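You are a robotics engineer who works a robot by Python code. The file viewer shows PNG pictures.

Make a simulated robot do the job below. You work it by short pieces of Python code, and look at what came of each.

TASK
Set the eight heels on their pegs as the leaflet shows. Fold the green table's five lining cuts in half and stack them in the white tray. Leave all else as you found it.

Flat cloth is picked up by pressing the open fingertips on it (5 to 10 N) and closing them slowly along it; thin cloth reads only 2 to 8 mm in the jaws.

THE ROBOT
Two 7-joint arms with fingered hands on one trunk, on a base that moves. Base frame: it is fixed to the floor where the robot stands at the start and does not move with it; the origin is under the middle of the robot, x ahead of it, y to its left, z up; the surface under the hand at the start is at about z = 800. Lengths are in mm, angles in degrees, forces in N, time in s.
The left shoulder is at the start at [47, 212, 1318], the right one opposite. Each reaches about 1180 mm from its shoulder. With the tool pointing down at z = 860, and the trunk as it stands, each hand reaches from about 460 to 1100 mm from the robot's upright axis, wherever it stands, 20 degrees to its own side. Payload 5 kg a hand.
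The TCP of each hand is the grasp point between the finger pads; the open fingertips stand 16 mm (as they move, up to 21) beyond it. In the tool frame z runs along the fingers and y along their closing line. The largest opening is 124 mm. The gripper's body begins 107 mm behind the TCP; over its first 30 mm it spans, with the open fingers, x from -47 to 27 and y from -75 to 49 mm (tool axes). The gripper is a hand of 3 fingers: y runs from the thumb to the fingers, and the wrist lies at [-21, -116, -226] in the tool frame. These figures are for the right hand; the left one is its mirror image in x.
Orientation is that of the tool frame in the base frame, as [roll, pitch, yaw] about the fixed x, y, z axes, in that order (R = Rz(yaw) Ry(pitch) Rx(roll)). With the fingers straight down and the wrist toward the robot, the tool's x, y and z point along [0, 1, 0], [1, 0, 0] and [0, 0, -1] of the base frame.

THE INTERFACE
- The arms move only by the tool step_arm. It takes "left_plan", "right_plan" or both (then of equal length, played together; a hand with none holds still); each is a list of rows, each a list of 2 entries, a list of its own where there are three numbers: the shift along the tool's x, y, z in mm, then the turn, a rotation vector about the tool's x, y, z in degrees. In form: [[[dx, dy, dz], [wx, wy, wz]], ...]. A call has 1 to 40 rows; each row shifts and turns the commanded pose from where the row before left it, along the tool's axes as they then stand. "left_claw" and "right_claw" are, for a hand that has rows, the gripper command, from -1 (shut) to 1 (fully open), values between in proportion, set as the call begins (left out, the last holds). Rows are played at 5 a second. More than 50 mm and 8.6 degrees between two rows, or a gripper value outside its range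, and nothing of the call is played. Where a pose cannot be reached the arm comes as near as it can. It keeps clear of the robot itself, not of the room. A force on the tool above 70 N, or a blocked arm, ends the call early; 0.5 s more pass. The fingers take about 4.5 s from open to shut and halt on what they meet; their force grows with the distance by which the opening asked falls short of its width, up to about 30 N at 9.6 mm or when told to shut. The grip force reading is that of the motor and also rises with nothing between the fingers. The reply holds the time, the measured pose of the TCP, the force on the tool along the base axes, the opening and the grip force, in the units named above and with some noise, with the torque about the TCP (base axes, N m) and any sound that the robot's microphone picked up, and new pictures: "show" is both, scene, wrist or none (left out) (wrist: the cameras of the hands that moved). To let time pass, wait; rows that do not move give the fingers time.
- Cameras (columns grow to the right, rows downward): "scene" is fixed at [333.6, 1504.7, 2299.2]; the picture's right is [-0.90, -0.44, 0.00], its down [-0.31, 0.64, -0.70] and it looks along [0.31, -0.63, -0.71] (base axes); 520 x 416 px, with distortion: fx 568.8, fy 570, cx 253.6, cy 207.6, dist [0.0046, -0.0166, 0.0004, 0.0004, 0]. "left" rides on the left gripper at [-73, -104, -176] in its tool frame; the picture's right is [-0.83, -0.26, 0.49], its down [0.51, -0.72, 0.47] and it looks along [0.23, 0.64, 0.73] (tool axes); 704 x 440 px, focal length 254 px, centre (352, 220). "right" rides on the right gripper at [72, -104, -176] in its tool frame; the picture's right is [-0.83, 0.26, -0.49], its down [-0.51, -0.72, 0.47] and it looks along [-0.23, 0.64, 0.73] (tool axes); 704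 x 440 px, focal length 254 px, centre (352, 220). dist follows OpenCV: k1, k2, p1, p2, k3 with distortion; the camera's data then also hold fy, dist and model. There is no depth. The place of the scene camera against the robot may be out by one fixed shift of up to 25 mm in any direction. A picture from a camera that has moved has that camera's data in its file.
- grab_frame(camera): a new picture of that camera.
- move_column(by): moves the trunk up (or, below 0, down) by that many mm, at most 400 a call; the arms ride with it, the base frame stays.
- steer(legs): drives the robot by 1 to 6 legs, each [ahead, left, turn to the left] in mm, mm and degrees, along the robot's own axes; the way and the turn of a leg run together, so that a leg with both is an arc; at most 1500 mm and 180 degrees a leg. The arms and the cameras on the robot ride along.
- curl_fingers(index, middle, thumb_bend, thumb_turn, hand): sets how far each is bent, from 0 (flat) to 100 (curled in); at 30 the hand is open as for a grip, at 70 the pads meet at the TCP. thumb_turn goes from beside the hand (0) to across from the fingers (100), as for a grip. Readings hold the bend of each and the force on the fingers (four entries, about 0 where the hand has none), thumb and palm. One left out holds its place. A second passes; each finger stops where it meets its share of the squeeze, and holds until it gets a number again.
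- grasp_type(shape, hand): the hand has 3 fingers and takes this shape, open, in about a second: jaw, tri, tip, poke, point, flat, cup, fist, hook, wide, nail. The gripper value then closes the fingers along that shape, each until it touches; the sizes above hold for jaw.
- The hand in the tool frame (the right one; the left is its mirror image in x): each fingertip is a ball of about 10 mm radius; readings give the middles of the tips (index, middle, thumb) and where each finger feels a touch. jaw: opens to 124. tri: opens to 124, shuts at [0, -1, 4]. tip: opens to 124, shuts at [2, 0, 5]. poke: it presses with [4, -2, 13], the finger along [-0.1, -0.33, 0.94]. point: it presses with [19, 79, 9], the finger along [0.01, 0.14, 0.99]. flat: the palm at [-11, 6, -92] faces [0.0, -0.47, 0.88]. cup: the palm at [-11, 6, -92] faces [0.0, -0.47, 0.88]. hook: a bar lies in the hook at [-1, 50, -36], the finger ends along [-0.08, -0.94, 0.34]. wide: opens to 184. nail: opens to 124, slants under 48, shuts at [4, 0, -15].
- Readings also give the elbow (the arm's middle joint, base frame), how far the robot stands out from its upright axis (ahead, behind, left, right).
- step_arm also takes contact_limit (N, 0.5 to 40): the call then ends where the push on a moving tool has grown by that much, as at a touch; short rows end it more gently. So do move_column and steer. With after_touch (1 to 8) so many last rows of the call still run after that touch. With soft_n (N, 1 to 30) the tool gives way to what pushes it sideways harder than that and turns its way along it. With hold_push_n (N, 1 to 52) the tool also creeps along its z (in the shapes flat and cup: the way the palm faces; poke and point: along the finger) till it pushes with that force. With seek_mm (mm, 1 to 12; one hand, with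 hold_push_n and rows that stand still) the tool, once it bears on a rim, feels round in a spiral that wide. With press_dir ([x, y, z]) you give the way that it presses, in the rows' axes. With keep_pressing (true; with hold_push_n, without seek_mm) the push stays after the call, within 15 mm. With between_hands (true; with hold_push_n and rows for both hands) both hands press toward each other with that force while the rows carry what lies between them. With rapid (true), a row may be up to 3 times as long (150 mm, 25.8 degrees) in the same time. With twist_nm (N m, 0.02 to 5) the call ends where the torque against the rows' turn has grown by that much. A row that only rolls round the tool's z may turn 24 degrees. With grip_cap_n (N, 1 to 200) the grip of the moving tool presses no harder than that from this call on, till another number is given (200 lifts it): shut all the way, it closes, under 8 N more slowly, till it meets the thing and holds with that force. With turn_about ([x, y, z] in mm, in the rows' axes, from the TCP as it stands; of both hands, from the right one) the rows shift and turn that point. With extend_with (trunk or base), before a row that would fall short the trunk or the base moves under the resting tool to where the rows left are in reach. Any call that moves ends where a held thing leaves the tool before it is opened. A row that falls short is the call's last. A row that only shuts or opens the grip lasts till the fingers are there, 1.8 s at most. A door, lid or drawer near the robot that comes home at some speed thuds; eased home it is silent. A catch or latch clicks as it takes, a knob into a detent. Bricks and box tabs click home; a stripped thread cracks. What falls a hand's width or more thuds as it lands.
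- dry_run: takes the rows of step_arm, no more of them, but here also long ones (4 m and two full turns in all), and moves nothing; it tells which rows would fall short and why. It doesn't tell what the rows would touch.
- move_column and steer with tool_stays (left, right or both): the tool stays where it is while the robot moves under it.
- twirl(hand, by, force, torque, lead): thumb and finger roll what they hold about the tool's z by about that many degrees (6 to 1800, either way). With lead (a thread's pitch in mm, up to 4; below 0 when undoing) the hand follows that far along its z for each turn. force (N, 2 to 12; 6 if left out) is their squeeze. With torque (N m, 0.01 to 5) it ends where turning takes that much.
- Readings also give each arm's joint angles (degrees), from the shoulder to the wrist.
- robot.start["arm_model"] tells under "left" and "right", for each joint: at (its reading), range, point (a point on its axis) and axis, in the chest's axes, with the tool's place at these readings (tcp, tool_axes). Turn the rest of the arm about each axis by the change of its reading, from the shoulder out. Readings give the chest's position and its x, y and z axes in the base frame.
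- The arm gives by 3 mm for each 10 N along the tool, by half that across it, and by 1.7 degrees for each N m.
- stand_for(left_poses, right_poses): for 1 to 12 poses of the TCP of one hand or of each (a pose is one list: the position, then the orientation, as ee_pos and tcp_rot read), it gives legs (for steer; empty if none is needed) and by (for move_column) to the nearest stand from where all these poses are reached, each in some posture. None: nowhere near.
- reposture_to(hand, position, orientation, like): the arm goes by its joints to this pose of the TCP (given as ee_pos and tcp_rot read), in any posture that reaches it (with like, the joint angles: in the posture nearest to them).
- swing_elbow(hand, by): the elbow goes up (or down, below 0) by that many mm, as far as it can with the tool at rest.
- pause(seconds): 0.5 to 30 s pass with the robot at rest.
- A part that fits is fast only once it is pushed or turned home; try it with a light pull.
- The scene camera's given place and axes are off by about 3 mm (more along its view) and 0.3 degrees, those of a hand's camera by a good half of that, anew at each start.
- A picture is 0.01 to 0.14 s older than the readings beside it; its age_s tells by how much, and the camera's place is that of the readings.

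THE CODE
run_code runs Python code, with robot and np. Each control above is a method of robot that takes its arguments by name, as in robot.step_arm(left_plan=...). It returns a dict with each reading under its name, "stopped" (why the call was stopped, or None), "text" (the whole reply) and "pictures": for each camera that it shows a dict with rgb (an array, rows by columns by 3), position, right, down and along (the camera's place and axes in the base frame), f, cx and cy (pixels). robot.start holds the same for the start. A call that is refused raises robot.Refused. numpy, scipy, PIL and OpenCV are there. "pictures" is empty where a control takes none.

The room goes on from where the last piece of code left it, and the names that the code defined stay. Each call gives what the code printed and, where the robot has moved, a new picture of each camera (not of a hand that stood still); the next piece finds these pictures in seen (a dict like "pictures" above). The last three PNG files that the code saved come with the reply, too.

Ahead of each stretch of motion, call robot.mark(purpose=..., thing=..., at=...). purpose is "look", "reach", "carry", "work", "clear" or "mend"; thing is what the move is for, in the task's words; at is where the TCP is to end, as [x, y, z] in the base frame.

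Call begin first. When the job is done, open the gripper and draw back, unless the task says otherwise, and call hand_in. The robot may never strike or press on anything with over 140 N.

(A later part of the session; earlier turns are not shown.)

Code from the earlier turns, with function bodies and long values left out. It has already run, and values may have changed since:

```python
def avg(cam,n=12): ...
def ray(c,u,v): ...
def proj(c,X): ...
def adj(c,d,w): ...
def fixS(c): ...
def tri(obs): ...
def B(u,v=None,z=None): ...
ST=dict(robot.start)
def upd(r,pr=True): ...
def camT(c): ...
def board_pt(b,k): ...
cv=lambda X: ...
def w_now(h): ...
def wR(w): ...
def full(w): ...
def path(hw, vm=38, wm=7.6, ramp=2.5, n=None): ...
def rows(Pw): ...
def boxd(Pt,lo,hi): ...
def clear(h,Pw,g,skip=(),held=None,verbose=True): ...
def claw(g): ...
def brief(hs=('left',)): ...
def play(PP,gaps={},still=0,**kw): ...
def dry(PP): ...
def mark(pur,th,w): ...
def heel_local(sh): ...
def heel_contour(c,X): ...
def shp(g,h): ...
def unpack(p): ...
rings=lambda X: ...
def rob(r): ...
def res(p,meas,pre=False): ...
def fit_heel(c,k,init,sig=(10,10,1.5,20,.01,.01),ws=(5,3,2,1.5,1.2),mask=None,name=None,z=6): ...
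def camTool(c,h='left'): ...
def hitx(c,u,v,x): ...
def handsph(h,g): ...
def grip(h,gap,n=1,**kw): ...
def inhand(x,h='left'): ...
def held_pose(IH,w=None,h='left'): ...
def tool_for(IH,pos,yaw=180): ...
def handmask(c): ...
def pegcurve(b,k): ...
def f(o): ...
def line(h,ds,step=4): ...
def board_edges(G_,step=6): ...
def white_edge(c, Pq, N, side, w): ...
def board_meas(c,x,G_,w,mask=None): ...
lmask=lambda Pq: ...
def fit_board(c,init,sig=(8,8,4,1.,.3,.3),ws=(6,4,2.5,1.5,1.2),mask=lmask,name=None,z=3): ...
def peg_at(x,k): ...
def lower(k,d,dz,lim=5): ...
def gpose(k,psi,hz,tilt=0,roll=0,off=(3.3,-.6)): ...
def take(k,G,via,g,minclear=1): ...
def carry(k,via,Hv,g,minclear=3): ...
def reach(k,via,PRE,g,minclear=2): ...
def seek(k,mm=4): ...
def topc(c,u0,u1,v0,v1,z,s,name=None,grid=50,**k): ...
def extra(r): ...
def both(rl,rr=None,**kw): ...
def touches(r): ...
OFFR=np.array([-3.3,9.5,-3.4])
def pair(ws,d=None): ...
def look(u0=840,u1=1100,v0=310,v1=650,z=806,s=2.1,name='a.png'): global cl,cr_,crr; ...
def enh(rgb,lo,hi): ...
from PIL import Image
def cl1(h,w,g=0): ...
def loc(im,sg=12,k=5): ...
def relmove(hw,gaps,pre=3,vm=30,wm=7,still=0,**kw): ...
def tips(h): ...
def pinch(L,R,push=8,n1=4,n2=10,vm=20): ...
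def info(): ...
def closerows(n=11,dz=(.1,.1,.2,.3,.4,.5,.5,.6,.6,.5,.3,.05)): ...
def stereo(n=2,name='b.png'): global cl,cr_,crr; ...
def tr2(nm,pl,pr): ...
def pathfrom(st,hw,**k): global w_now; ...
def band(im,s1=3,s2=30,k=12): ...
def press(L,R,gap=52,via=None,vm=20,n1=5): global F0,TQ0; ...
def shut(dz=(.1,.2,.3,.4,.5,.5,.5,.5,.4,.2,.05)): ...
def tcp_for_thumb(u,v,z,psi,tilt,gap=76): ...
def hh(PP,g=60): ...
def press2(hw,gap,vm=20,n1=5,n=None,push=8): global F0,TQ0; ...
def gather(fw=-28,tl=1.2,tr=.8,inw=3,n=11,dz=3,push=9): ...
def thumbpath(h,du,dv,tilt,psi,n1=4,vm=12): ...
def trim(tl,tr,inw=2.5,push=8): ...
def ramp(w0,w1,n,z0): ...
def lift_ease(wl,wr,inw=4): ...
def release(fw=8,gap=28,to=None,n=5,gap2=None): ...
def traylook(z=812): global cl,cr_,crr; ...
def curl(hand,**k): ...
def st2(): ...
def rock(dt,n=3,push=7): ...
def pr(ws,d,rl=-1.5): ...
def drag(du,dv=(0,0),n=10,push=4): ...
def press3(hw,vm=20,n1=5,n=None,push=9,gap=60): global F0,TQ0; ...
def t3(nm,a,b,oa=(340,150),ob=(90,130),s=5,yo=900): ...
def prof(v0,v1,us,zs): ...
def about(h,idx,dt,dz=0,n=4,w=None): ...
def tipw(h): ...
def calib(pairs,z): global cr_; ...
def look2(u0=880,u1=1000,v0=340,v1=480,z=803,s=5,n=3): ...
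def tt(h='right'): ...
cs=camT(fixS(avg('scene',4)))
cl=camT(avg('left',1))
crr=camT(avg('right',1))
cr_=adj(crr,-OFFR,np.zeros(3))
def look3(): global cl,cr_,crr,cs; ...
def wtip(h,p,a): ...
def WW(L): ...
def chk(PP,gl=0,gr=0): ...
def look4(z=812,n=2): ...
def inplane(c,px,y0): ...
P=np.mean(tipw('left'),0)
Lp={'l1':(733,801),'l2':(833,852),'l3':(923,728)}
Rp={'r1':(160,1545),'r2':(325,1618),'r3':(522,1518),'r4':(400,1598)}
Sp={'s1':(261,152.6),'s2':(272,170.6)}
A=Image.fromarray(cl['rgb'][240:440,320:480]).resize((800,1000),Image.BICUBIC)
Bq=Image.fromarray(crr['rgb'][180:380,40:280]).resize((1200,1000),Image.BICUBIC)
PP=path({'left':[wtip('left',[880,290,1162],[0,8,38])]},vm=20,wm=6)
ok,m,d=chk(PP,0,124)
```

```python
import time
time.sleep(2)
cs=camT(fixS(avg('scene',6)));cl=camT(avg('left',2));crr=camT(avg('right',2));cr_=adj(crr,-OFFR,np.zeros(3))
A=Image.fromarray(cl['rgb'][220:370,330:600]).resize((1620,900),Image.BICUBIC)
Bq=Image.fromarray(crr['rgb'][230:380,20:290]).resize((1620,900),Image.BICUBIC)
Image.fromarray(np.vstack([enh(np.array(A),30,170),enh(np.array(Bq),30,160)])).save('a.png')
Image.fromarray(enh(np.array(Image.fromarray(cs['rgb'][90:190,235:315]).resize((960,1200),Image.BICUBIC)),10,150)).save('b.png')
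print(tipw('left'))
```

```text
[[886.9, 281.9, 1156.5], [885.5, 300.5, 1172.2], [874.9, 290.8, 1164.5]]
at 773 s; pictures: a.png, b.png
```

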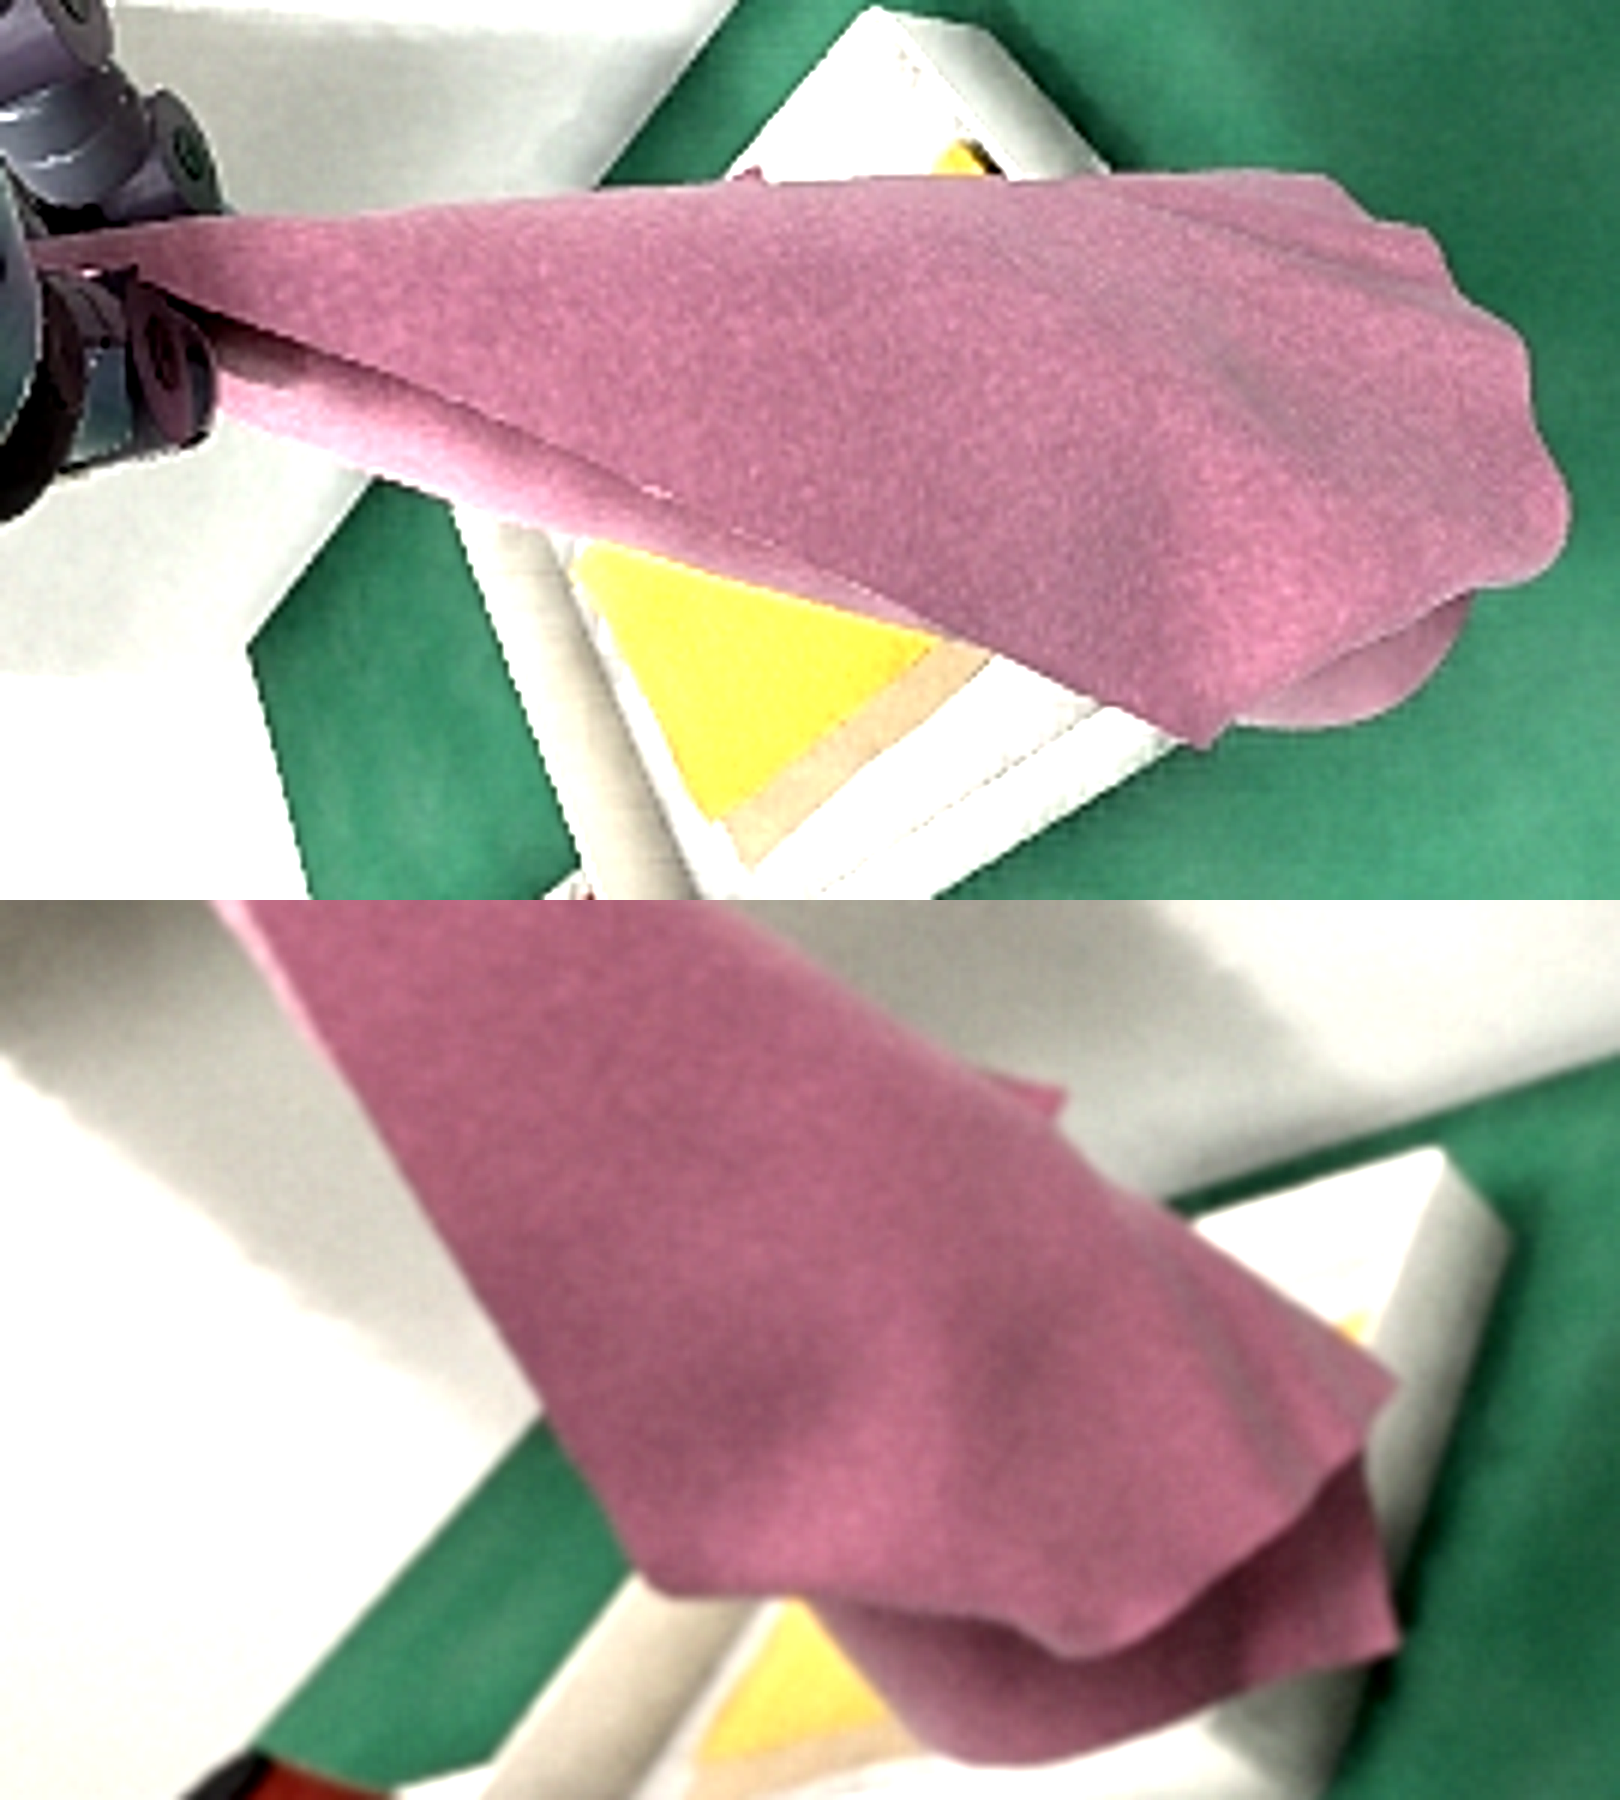

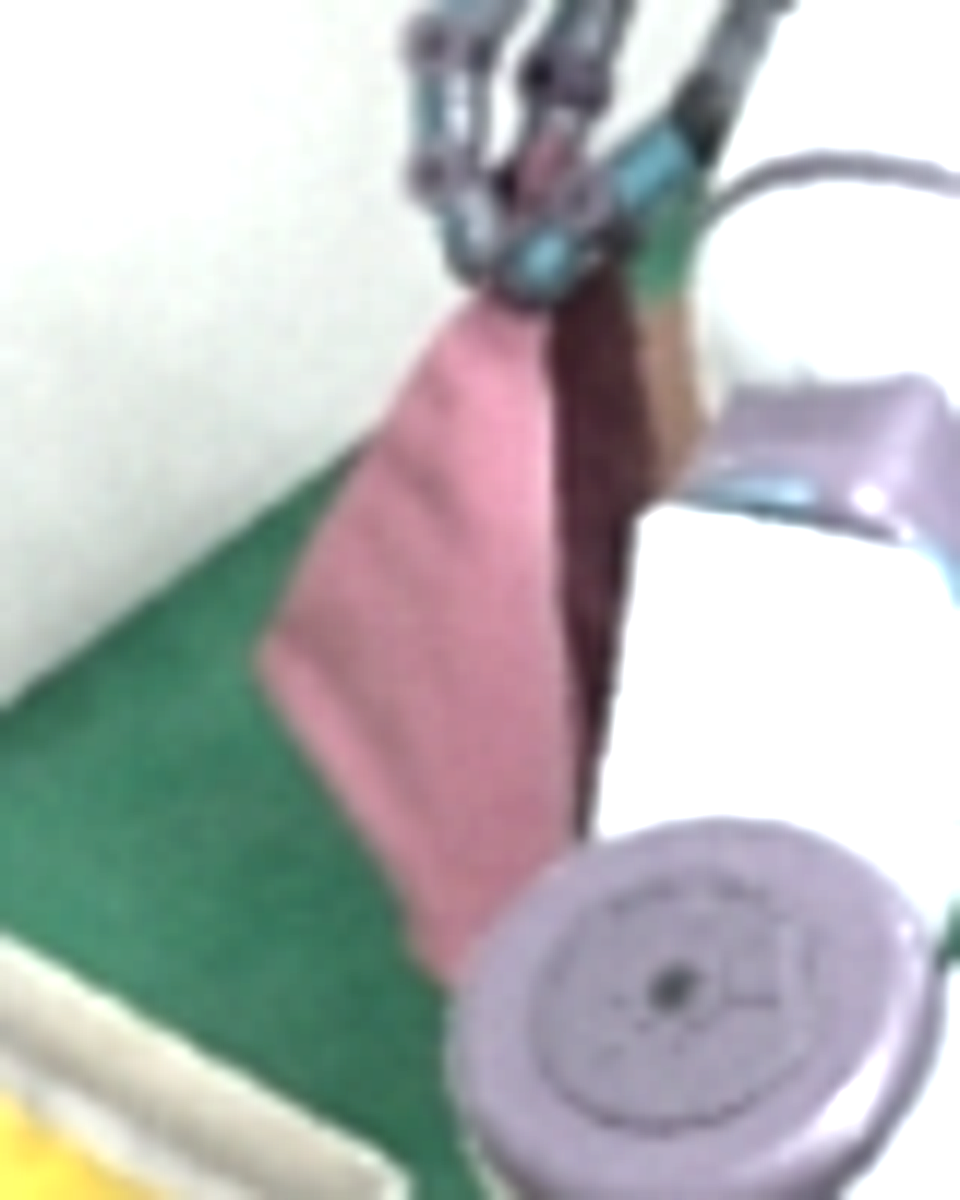

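```python
P=np.mean(tipw('left'),0)
X1,e=tri([(cl,(530.8,344.2)),(cr_,(130.3,344.8))]);print('hem end',X1.round(),e,np.linalg.norm(X1-P))
X2,e=tri([(cl,(455.3,247.5)),(cr_,(197,260.8)),(cs,(255.8,144.5))]);print('far wing',X2.round(),e,np.linalg.norm(X2-P))
X2,e=tri([(cl,(455.3,247.5)),(cr_,(197,260.8))]);print('far wing',X2.round(),e,np.linalg.norm(X2-P))
X3,e=tri([(cl,(330+1565/6,220+520/6)),(cr_,(20+1090/6,230+758/6))]);print('l2',X3.round(),e,np.linalg.norm(X3-P),np.linalg.norm(X3-X1))
X4,e=tri([(cl,(330+1325/6,220+178/6)),(cr_,(20+1395/6,230+485/6))]);print('l3',X4.round(),e,np.linalg.norm(X4-P),np.linalg.norm(X4-X3))
d=ray(cr_,253,353.7)
for t in np.arange(380,560,20):
    X=cr_['position']+d*t;print(X.round(),np.linalg.norm(X-P).round(),np.linalg.norm(X-X4).round(),np.linalg.norm(X-X2).round(),((proj(cl,X)-[330,220])*6).round())
```

```text
hem end [ 821.  291. 1004.] [4.78, 5.18] 171.52791721048663
far wing [961. 309. 987.] [3.41, 3.81, 0.25] 194.93735375919124
far wing [965. 313. 984.] [3.37, 3.39] 200.02574071289735
l2 [832. 254. 947.] [0.17, 0.19] 225.78227563161903 68.47930110262685
l3 [920. 258. 895.] [3.16, 2.88] 273.76293063790183 102.90658790862913
[851. 226. 900.] 274.0 77.0 166.0 [1773.  328.]
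[860. 239. 887.] 283.0 64.0 161.0 [1699.  336.]
[868. 251. 874.] 294.0 57.0 159.0 [1634.  344.]
[877. 263. 860.] 305.0 56.0 159.0 [1576.  350.]
[886. 275. 847.] 318.0 62.0 162.0 [1526.  355.]
[894. 288. 834.] 331.0 73.0 167.0 [1480.  360.]
[903. 300. 821.] 344.0 87.0 175.0 [1439.  365.]
[912. 312. 808.] 359.0 103.0 184.0 [1402.  369.]
[920. 324. 794.] 373.0 121.0 195.0 [1368.  373.]
at 773 s; pictures: none, as the robot has not moved
```

```python
print(wR([0,0,0,-60,0,75]).round(2))
PP=path({'left':[wtip('left',[890,295,1165],[45,6,25]),wtip('left',[900,300,1168],[92,4,14])],'right':[[790,110,1040,-35,5,65],[790,185,1065,-60,0,75]]},vm=20,wm=6.5)
ok,m,d=chk(PP,0,60)
```

```text
[[ 0.22  0.5   0.84]
 [ 0.13 -0.87  0.48]
 [ 0.97  0.   -0.26]]
every row is in reach
left fingertips at the last pose, as now bent (base frame): [[958.0, 72.0, 1166.0], [934.0, 75.0, 1174.0], [944.0, 62.0, 1171.0]]
right fingertips at the last pose, as now bent (base frame): [[836.0, -84.0, 1073.0], [831.0, -86.0, 1049.0], [794.0, 52.0, 1065.0]]
left 18 rows; ik err 0.0; q [ 131.   10. -124.   65.  103. -113.  130.] 
right 18 rows; ik err 0.0; q [ 56.  31. -66. 127. -28. -91. 153.] 
hh (np.float64(145.4), 18) min 117.1
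at 773 s; pictures: scene
```

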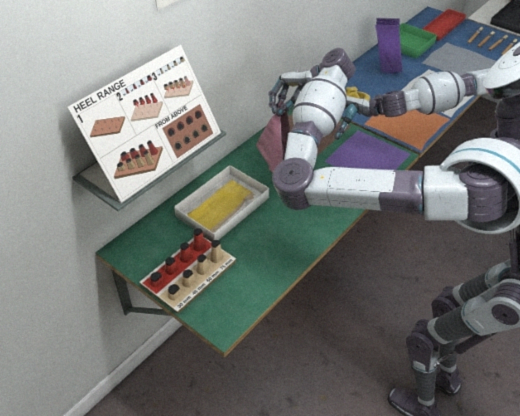

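```python
robot.mark(purpose='mend',thing='pink lining cut, folded-in corner',at=B(790,185,1065).tolist())
play(PP,gaps={'right':50},still=5);time.sleep(2);look3()
```

```text
t 777.9 left [ 901.5  301.4 1173.9   92.1    3.8   14. ] F [ 1.6  1.  -2. ] gap 0.0 grip 14.8 ff [0.0, 0.1, 0.1, 0.0, 0.0, 0.0] q [ 129.   11. -119.   65.  100. -116.  130.] el [ 611.  462. 1469.]
t 777.9 right [ 789.6  184.9 1064.4  -60.    -0.    75.2] F [ 0.4  0.1 -0.6] gap 49.6 grip 0.0 ff [0.0, 0.0, 0.1, 0.0, 0.0, 0.1] q [ 56.  31. -65. 126. -29. -90. 153.] el [ 426. -239.  988.]
["left joints allow a turn about the tool's z of: [220.0, -20.0]", "right joints allow a turn about the tool's z of: [110.0, -360.0]"]
at 778 s; pictures: scene, right, left, b.png, a.png
```

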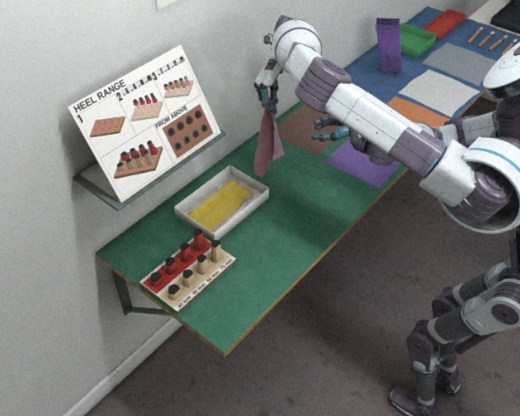

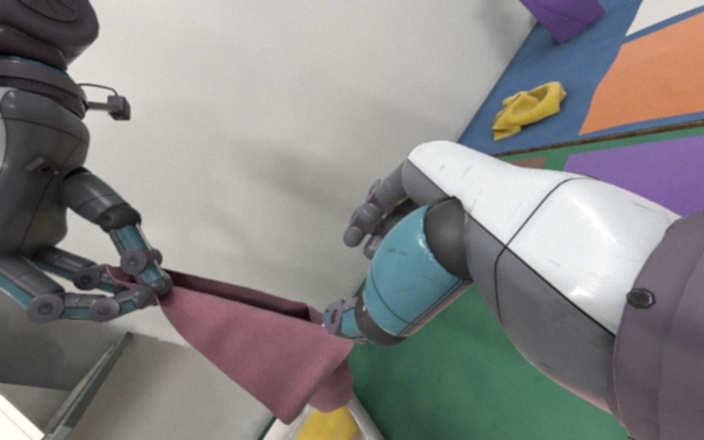

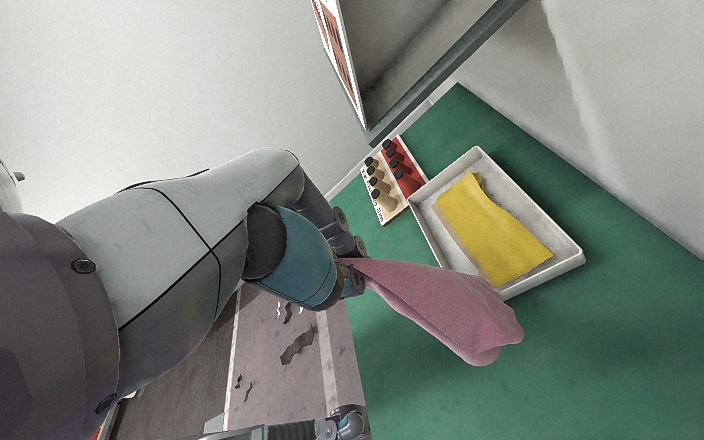

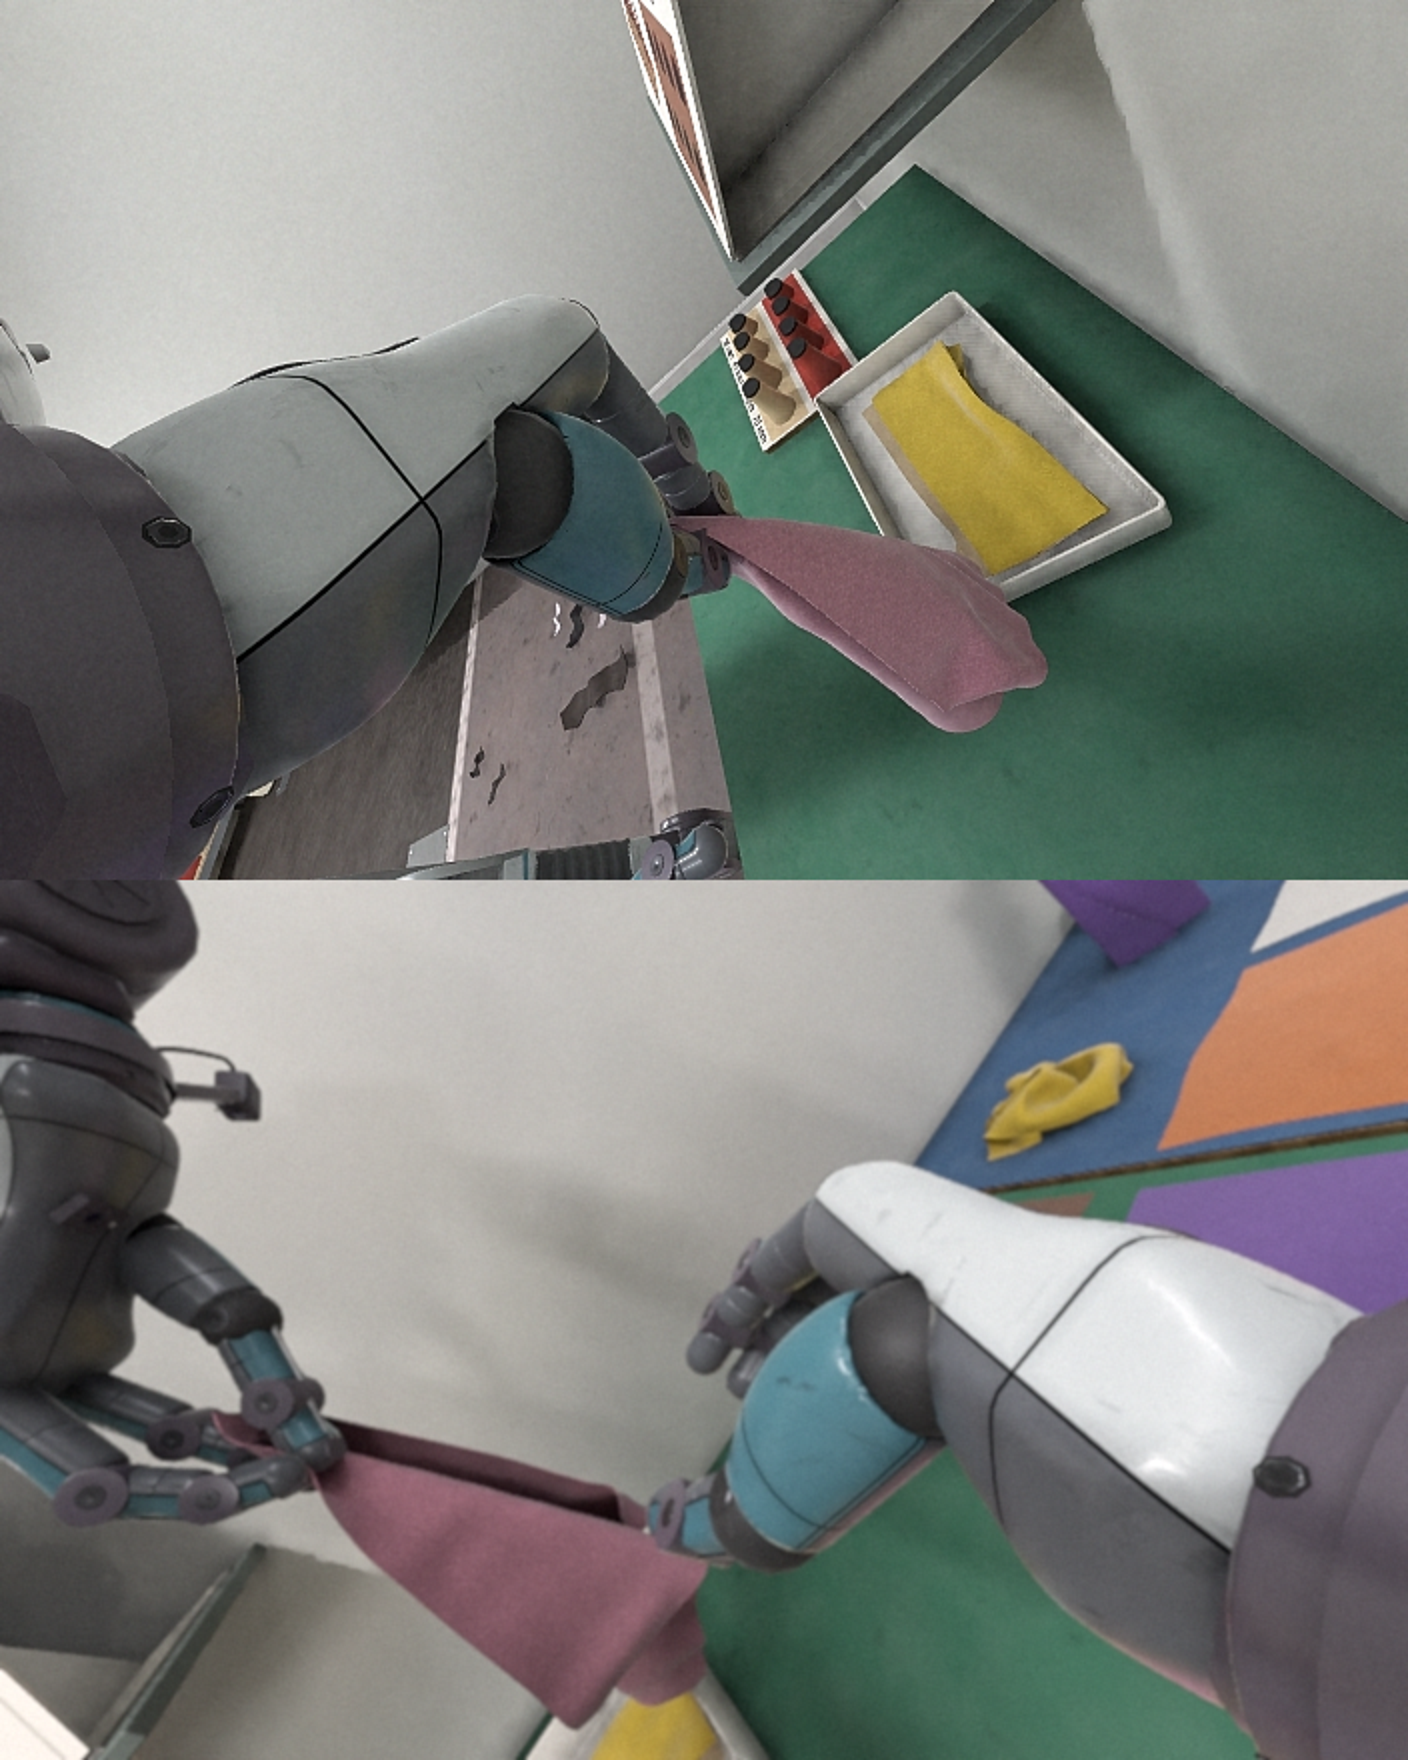

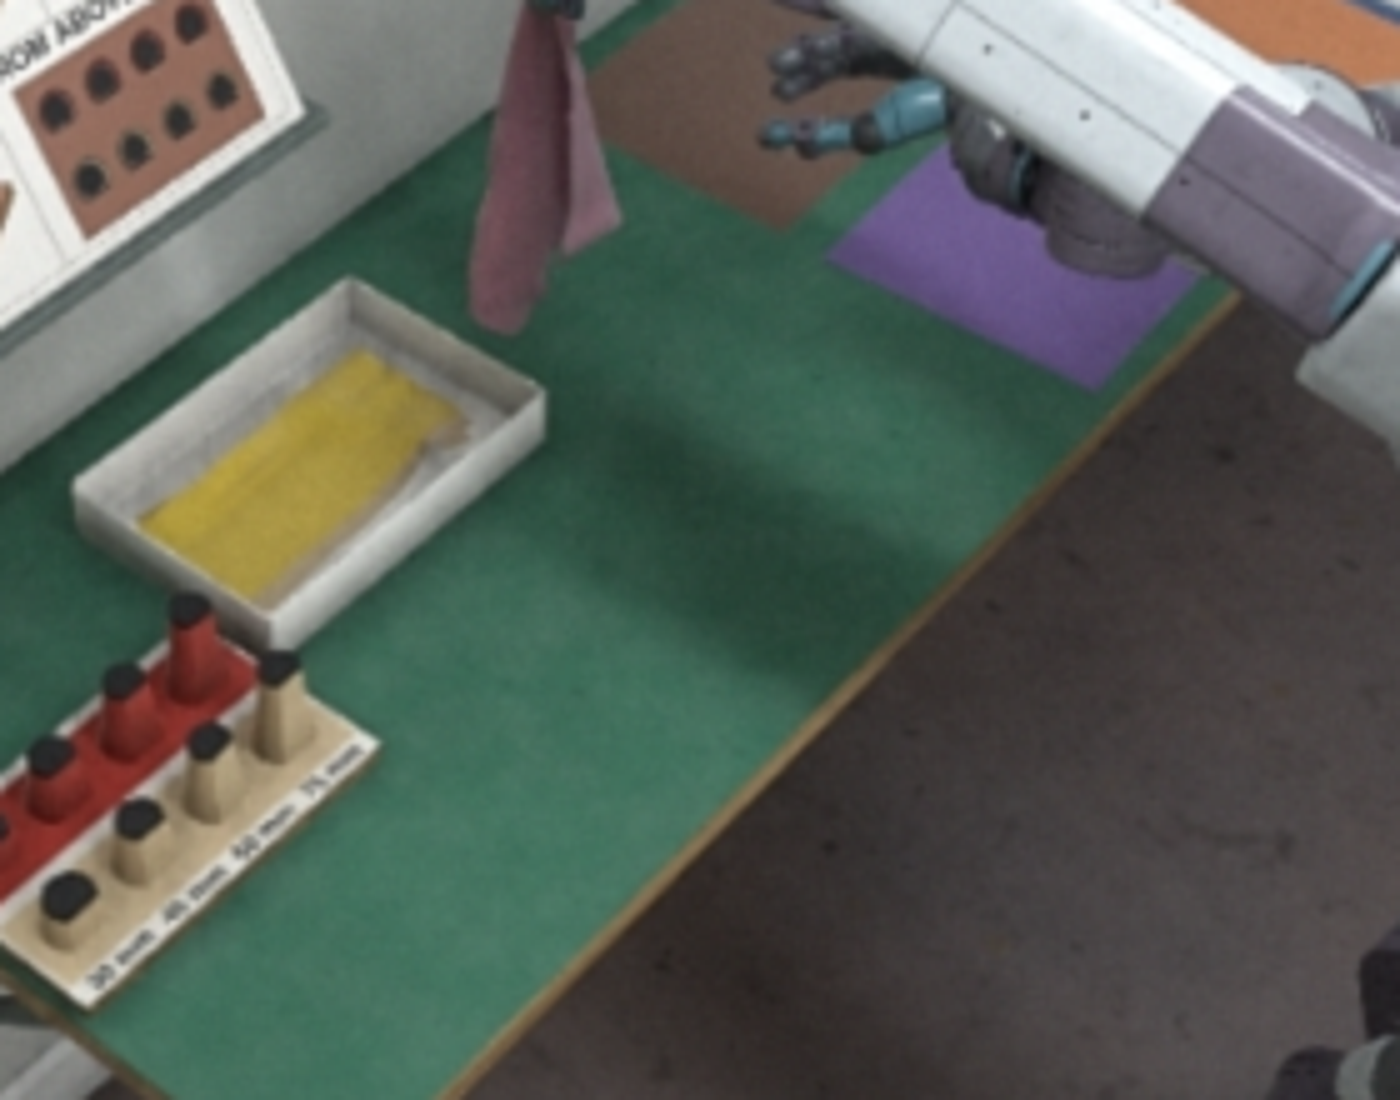

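```python
cl=camT(avg('left',4));crr=camT(avg('right',6));cr_=adj(crr,-OFFR,np.zeros(3))
A=Image.fromarray(cl['rgb'][280:380,400:540]).resize((1400,1000),Image.BICUBIC)
Bq=Image.fromarray(crr['rgb'][270:360,230:370]).resize((1400,900),Image.BICUBIC)
Image.fromarray(np.vstack([enh(np.array(A),30,170),enh(np.array(Bq),5,130)])).save('a.png')
P=np.mean(tipw('left'),0)
X1=tr2('hem end',(950,708),(612,1485));print(np.linalg.norm(X1-P),P)
tr2('left thumb tip',(712,575),(320,1447));print(tipw('left'))
print(cr_['position'])
```

```text
hem end [ 915.8  237.2 1023.6] [6.31, 4.3]
161.66959637120632 [ 897.9  302.5 1170.4]
left thumb tip [ 901.7  287.9 1170.4] [3.02, 3.22]
[[909.5, 306.8, 1166.0], [885.2, 305.5, 1174.1], [899.0, 295.2, 1171.1]]
[ 609.2116105   189.64045359 1182.        ]
at 778 s; pictures: a.png
```

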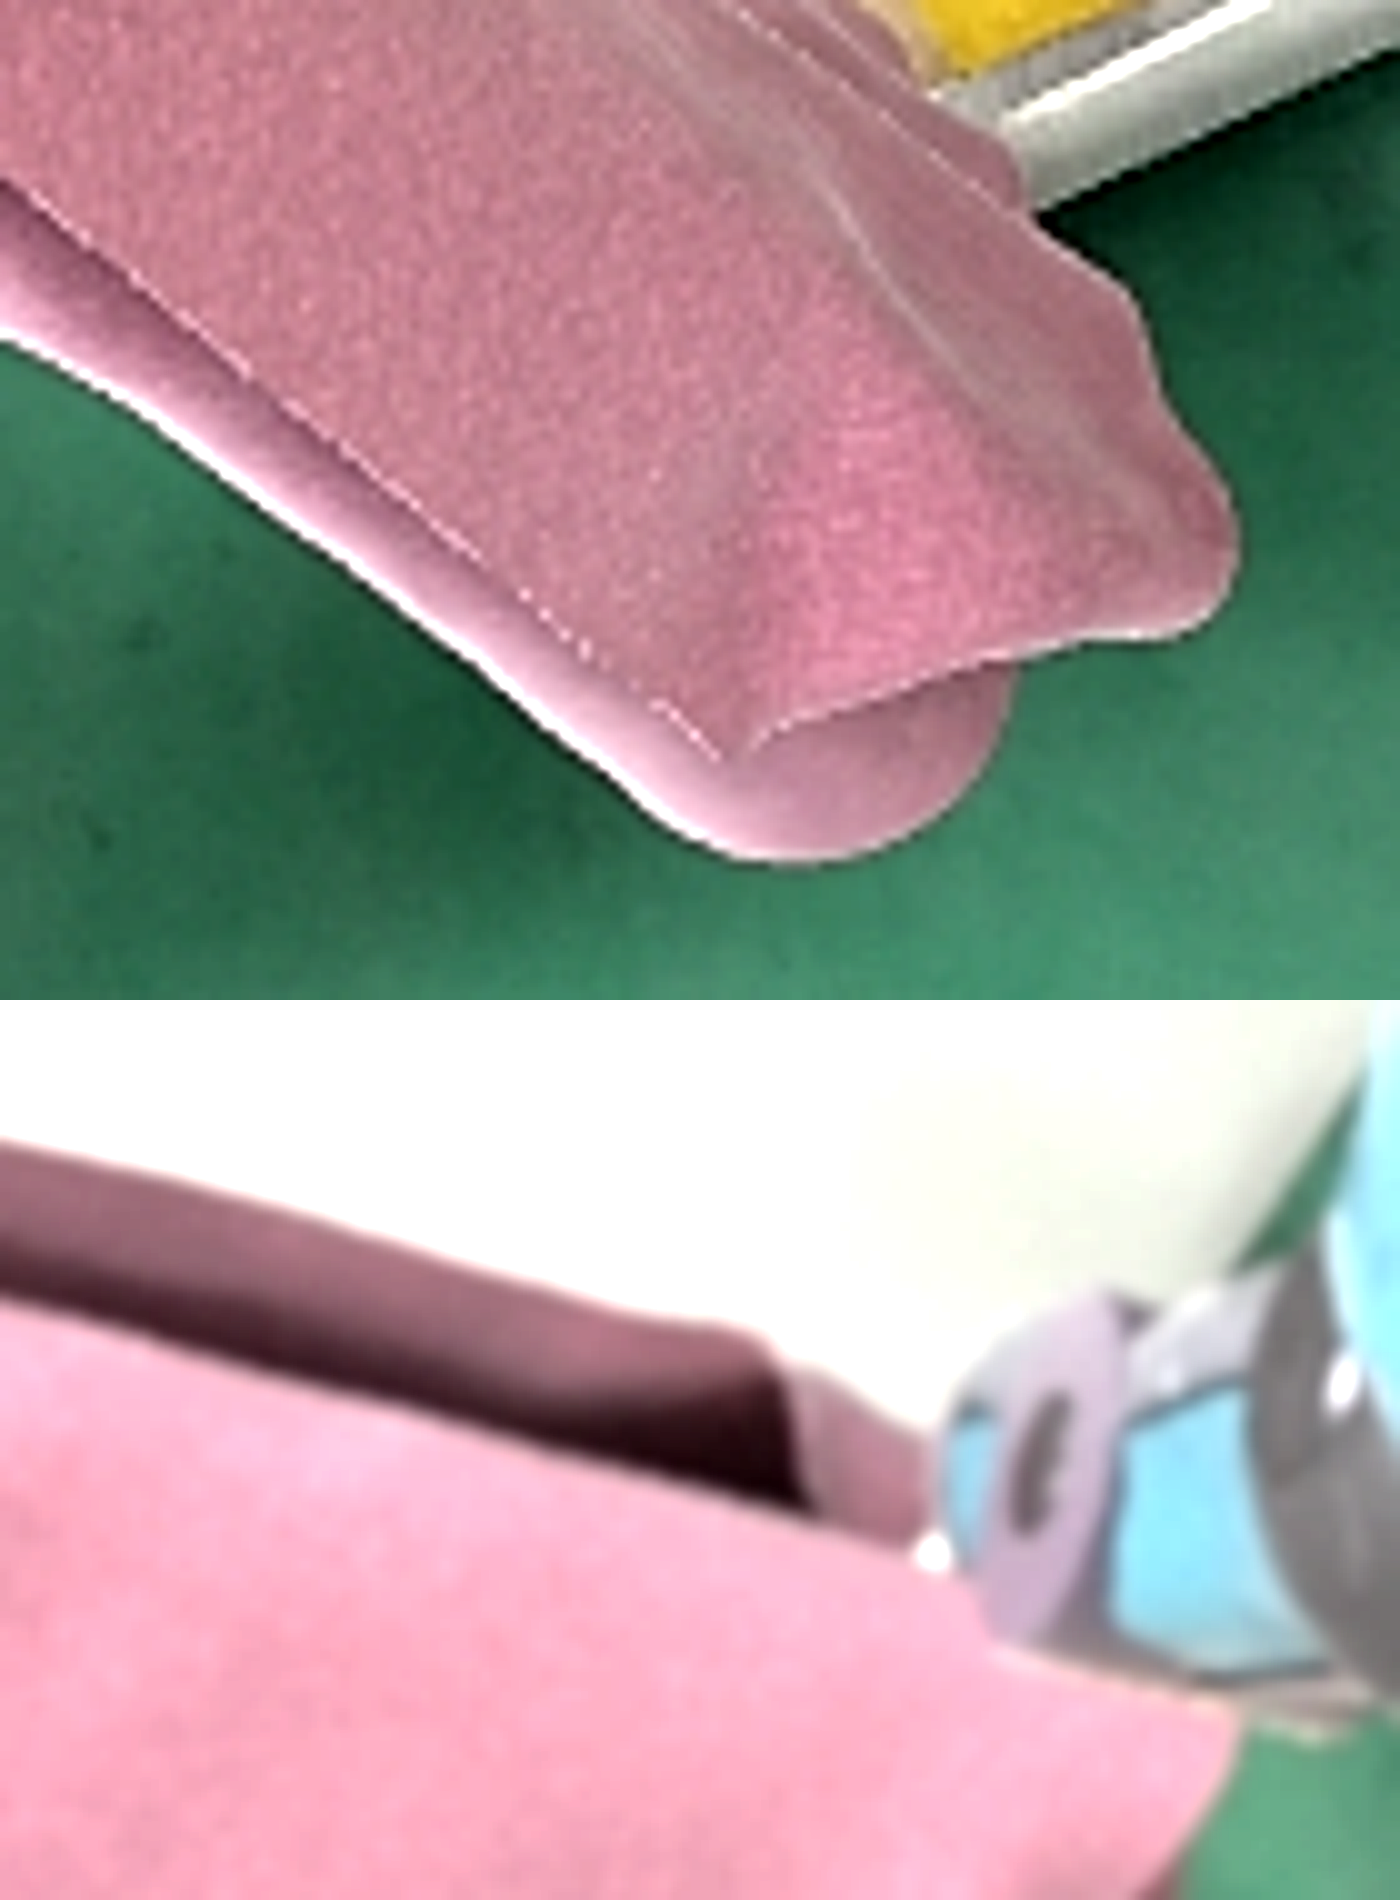

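```python
def onray(cA,pA,cB,pB):
    a=ray(cA,*pA);b=ray(cB,*pB);t=np.linalg.lstsq(np.c_[a,-b],np.array(cB['position'])-cA['position'],rcond=None)[0];return cA['position']+a*t[0]
H=onray(cr_,(306.5,303.5),cl,(473,356));print(H.round(1))
tgt=H+[9,7,14]+OFFR
wt=np.r_[tgt,-45,0,75];wt[:3]-=wR(wt)@[0,3,5]
PP=path({'right':[wt+np.r_[-50,-36,8,-3,0,0],wt]},vm=18,wm=5)
ok,m,d=chk(PP,0,30)
if ok and d>15:
    robot.mark(purpose='mend',thing='pink lining cut, folded-in corner',at=B(wt[:3]).tolist())
    play(PP,gaps={'right':28},still=2);look3();print(tipw('right'))
```

```text
[ 913.1  232.4 1022.7]
every row is in reach
right fingertips at the last pose, as now bent (base frame): [[970.0, -14.0, 1042.0], [965.0, -16.0, 1020.0], [932.0, 45.0, 1034.0]]
right 11 rows; ik err 0.0; q [ 63.  28. -66. 107. -19. -63. 153.] 
hh (np.float64(105.5), 11) min 183.3
t 781.1 right [ 913.3  247.5 1034.9  -45.3   -0.4   74.9] F [-0.2  0.  -0.6] gap 28.1 grip 0.1 ff [0.0, 0.0, 0.0, 0.1, 0.0, 0.0] q [ 61.  27. -63. 107. -19. -62. 151.] el [ 466. -214. 1007.]
["right joints allow a turn about the tool's z of: [130.0, -240.0]"]
[[938.2, 226.2, 1044.7], [933.6, 221.8, 1021.3], [901.6, 257.0, 1036.9]]
at 782 s; pictures: scene, right, b.png, a.png
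```

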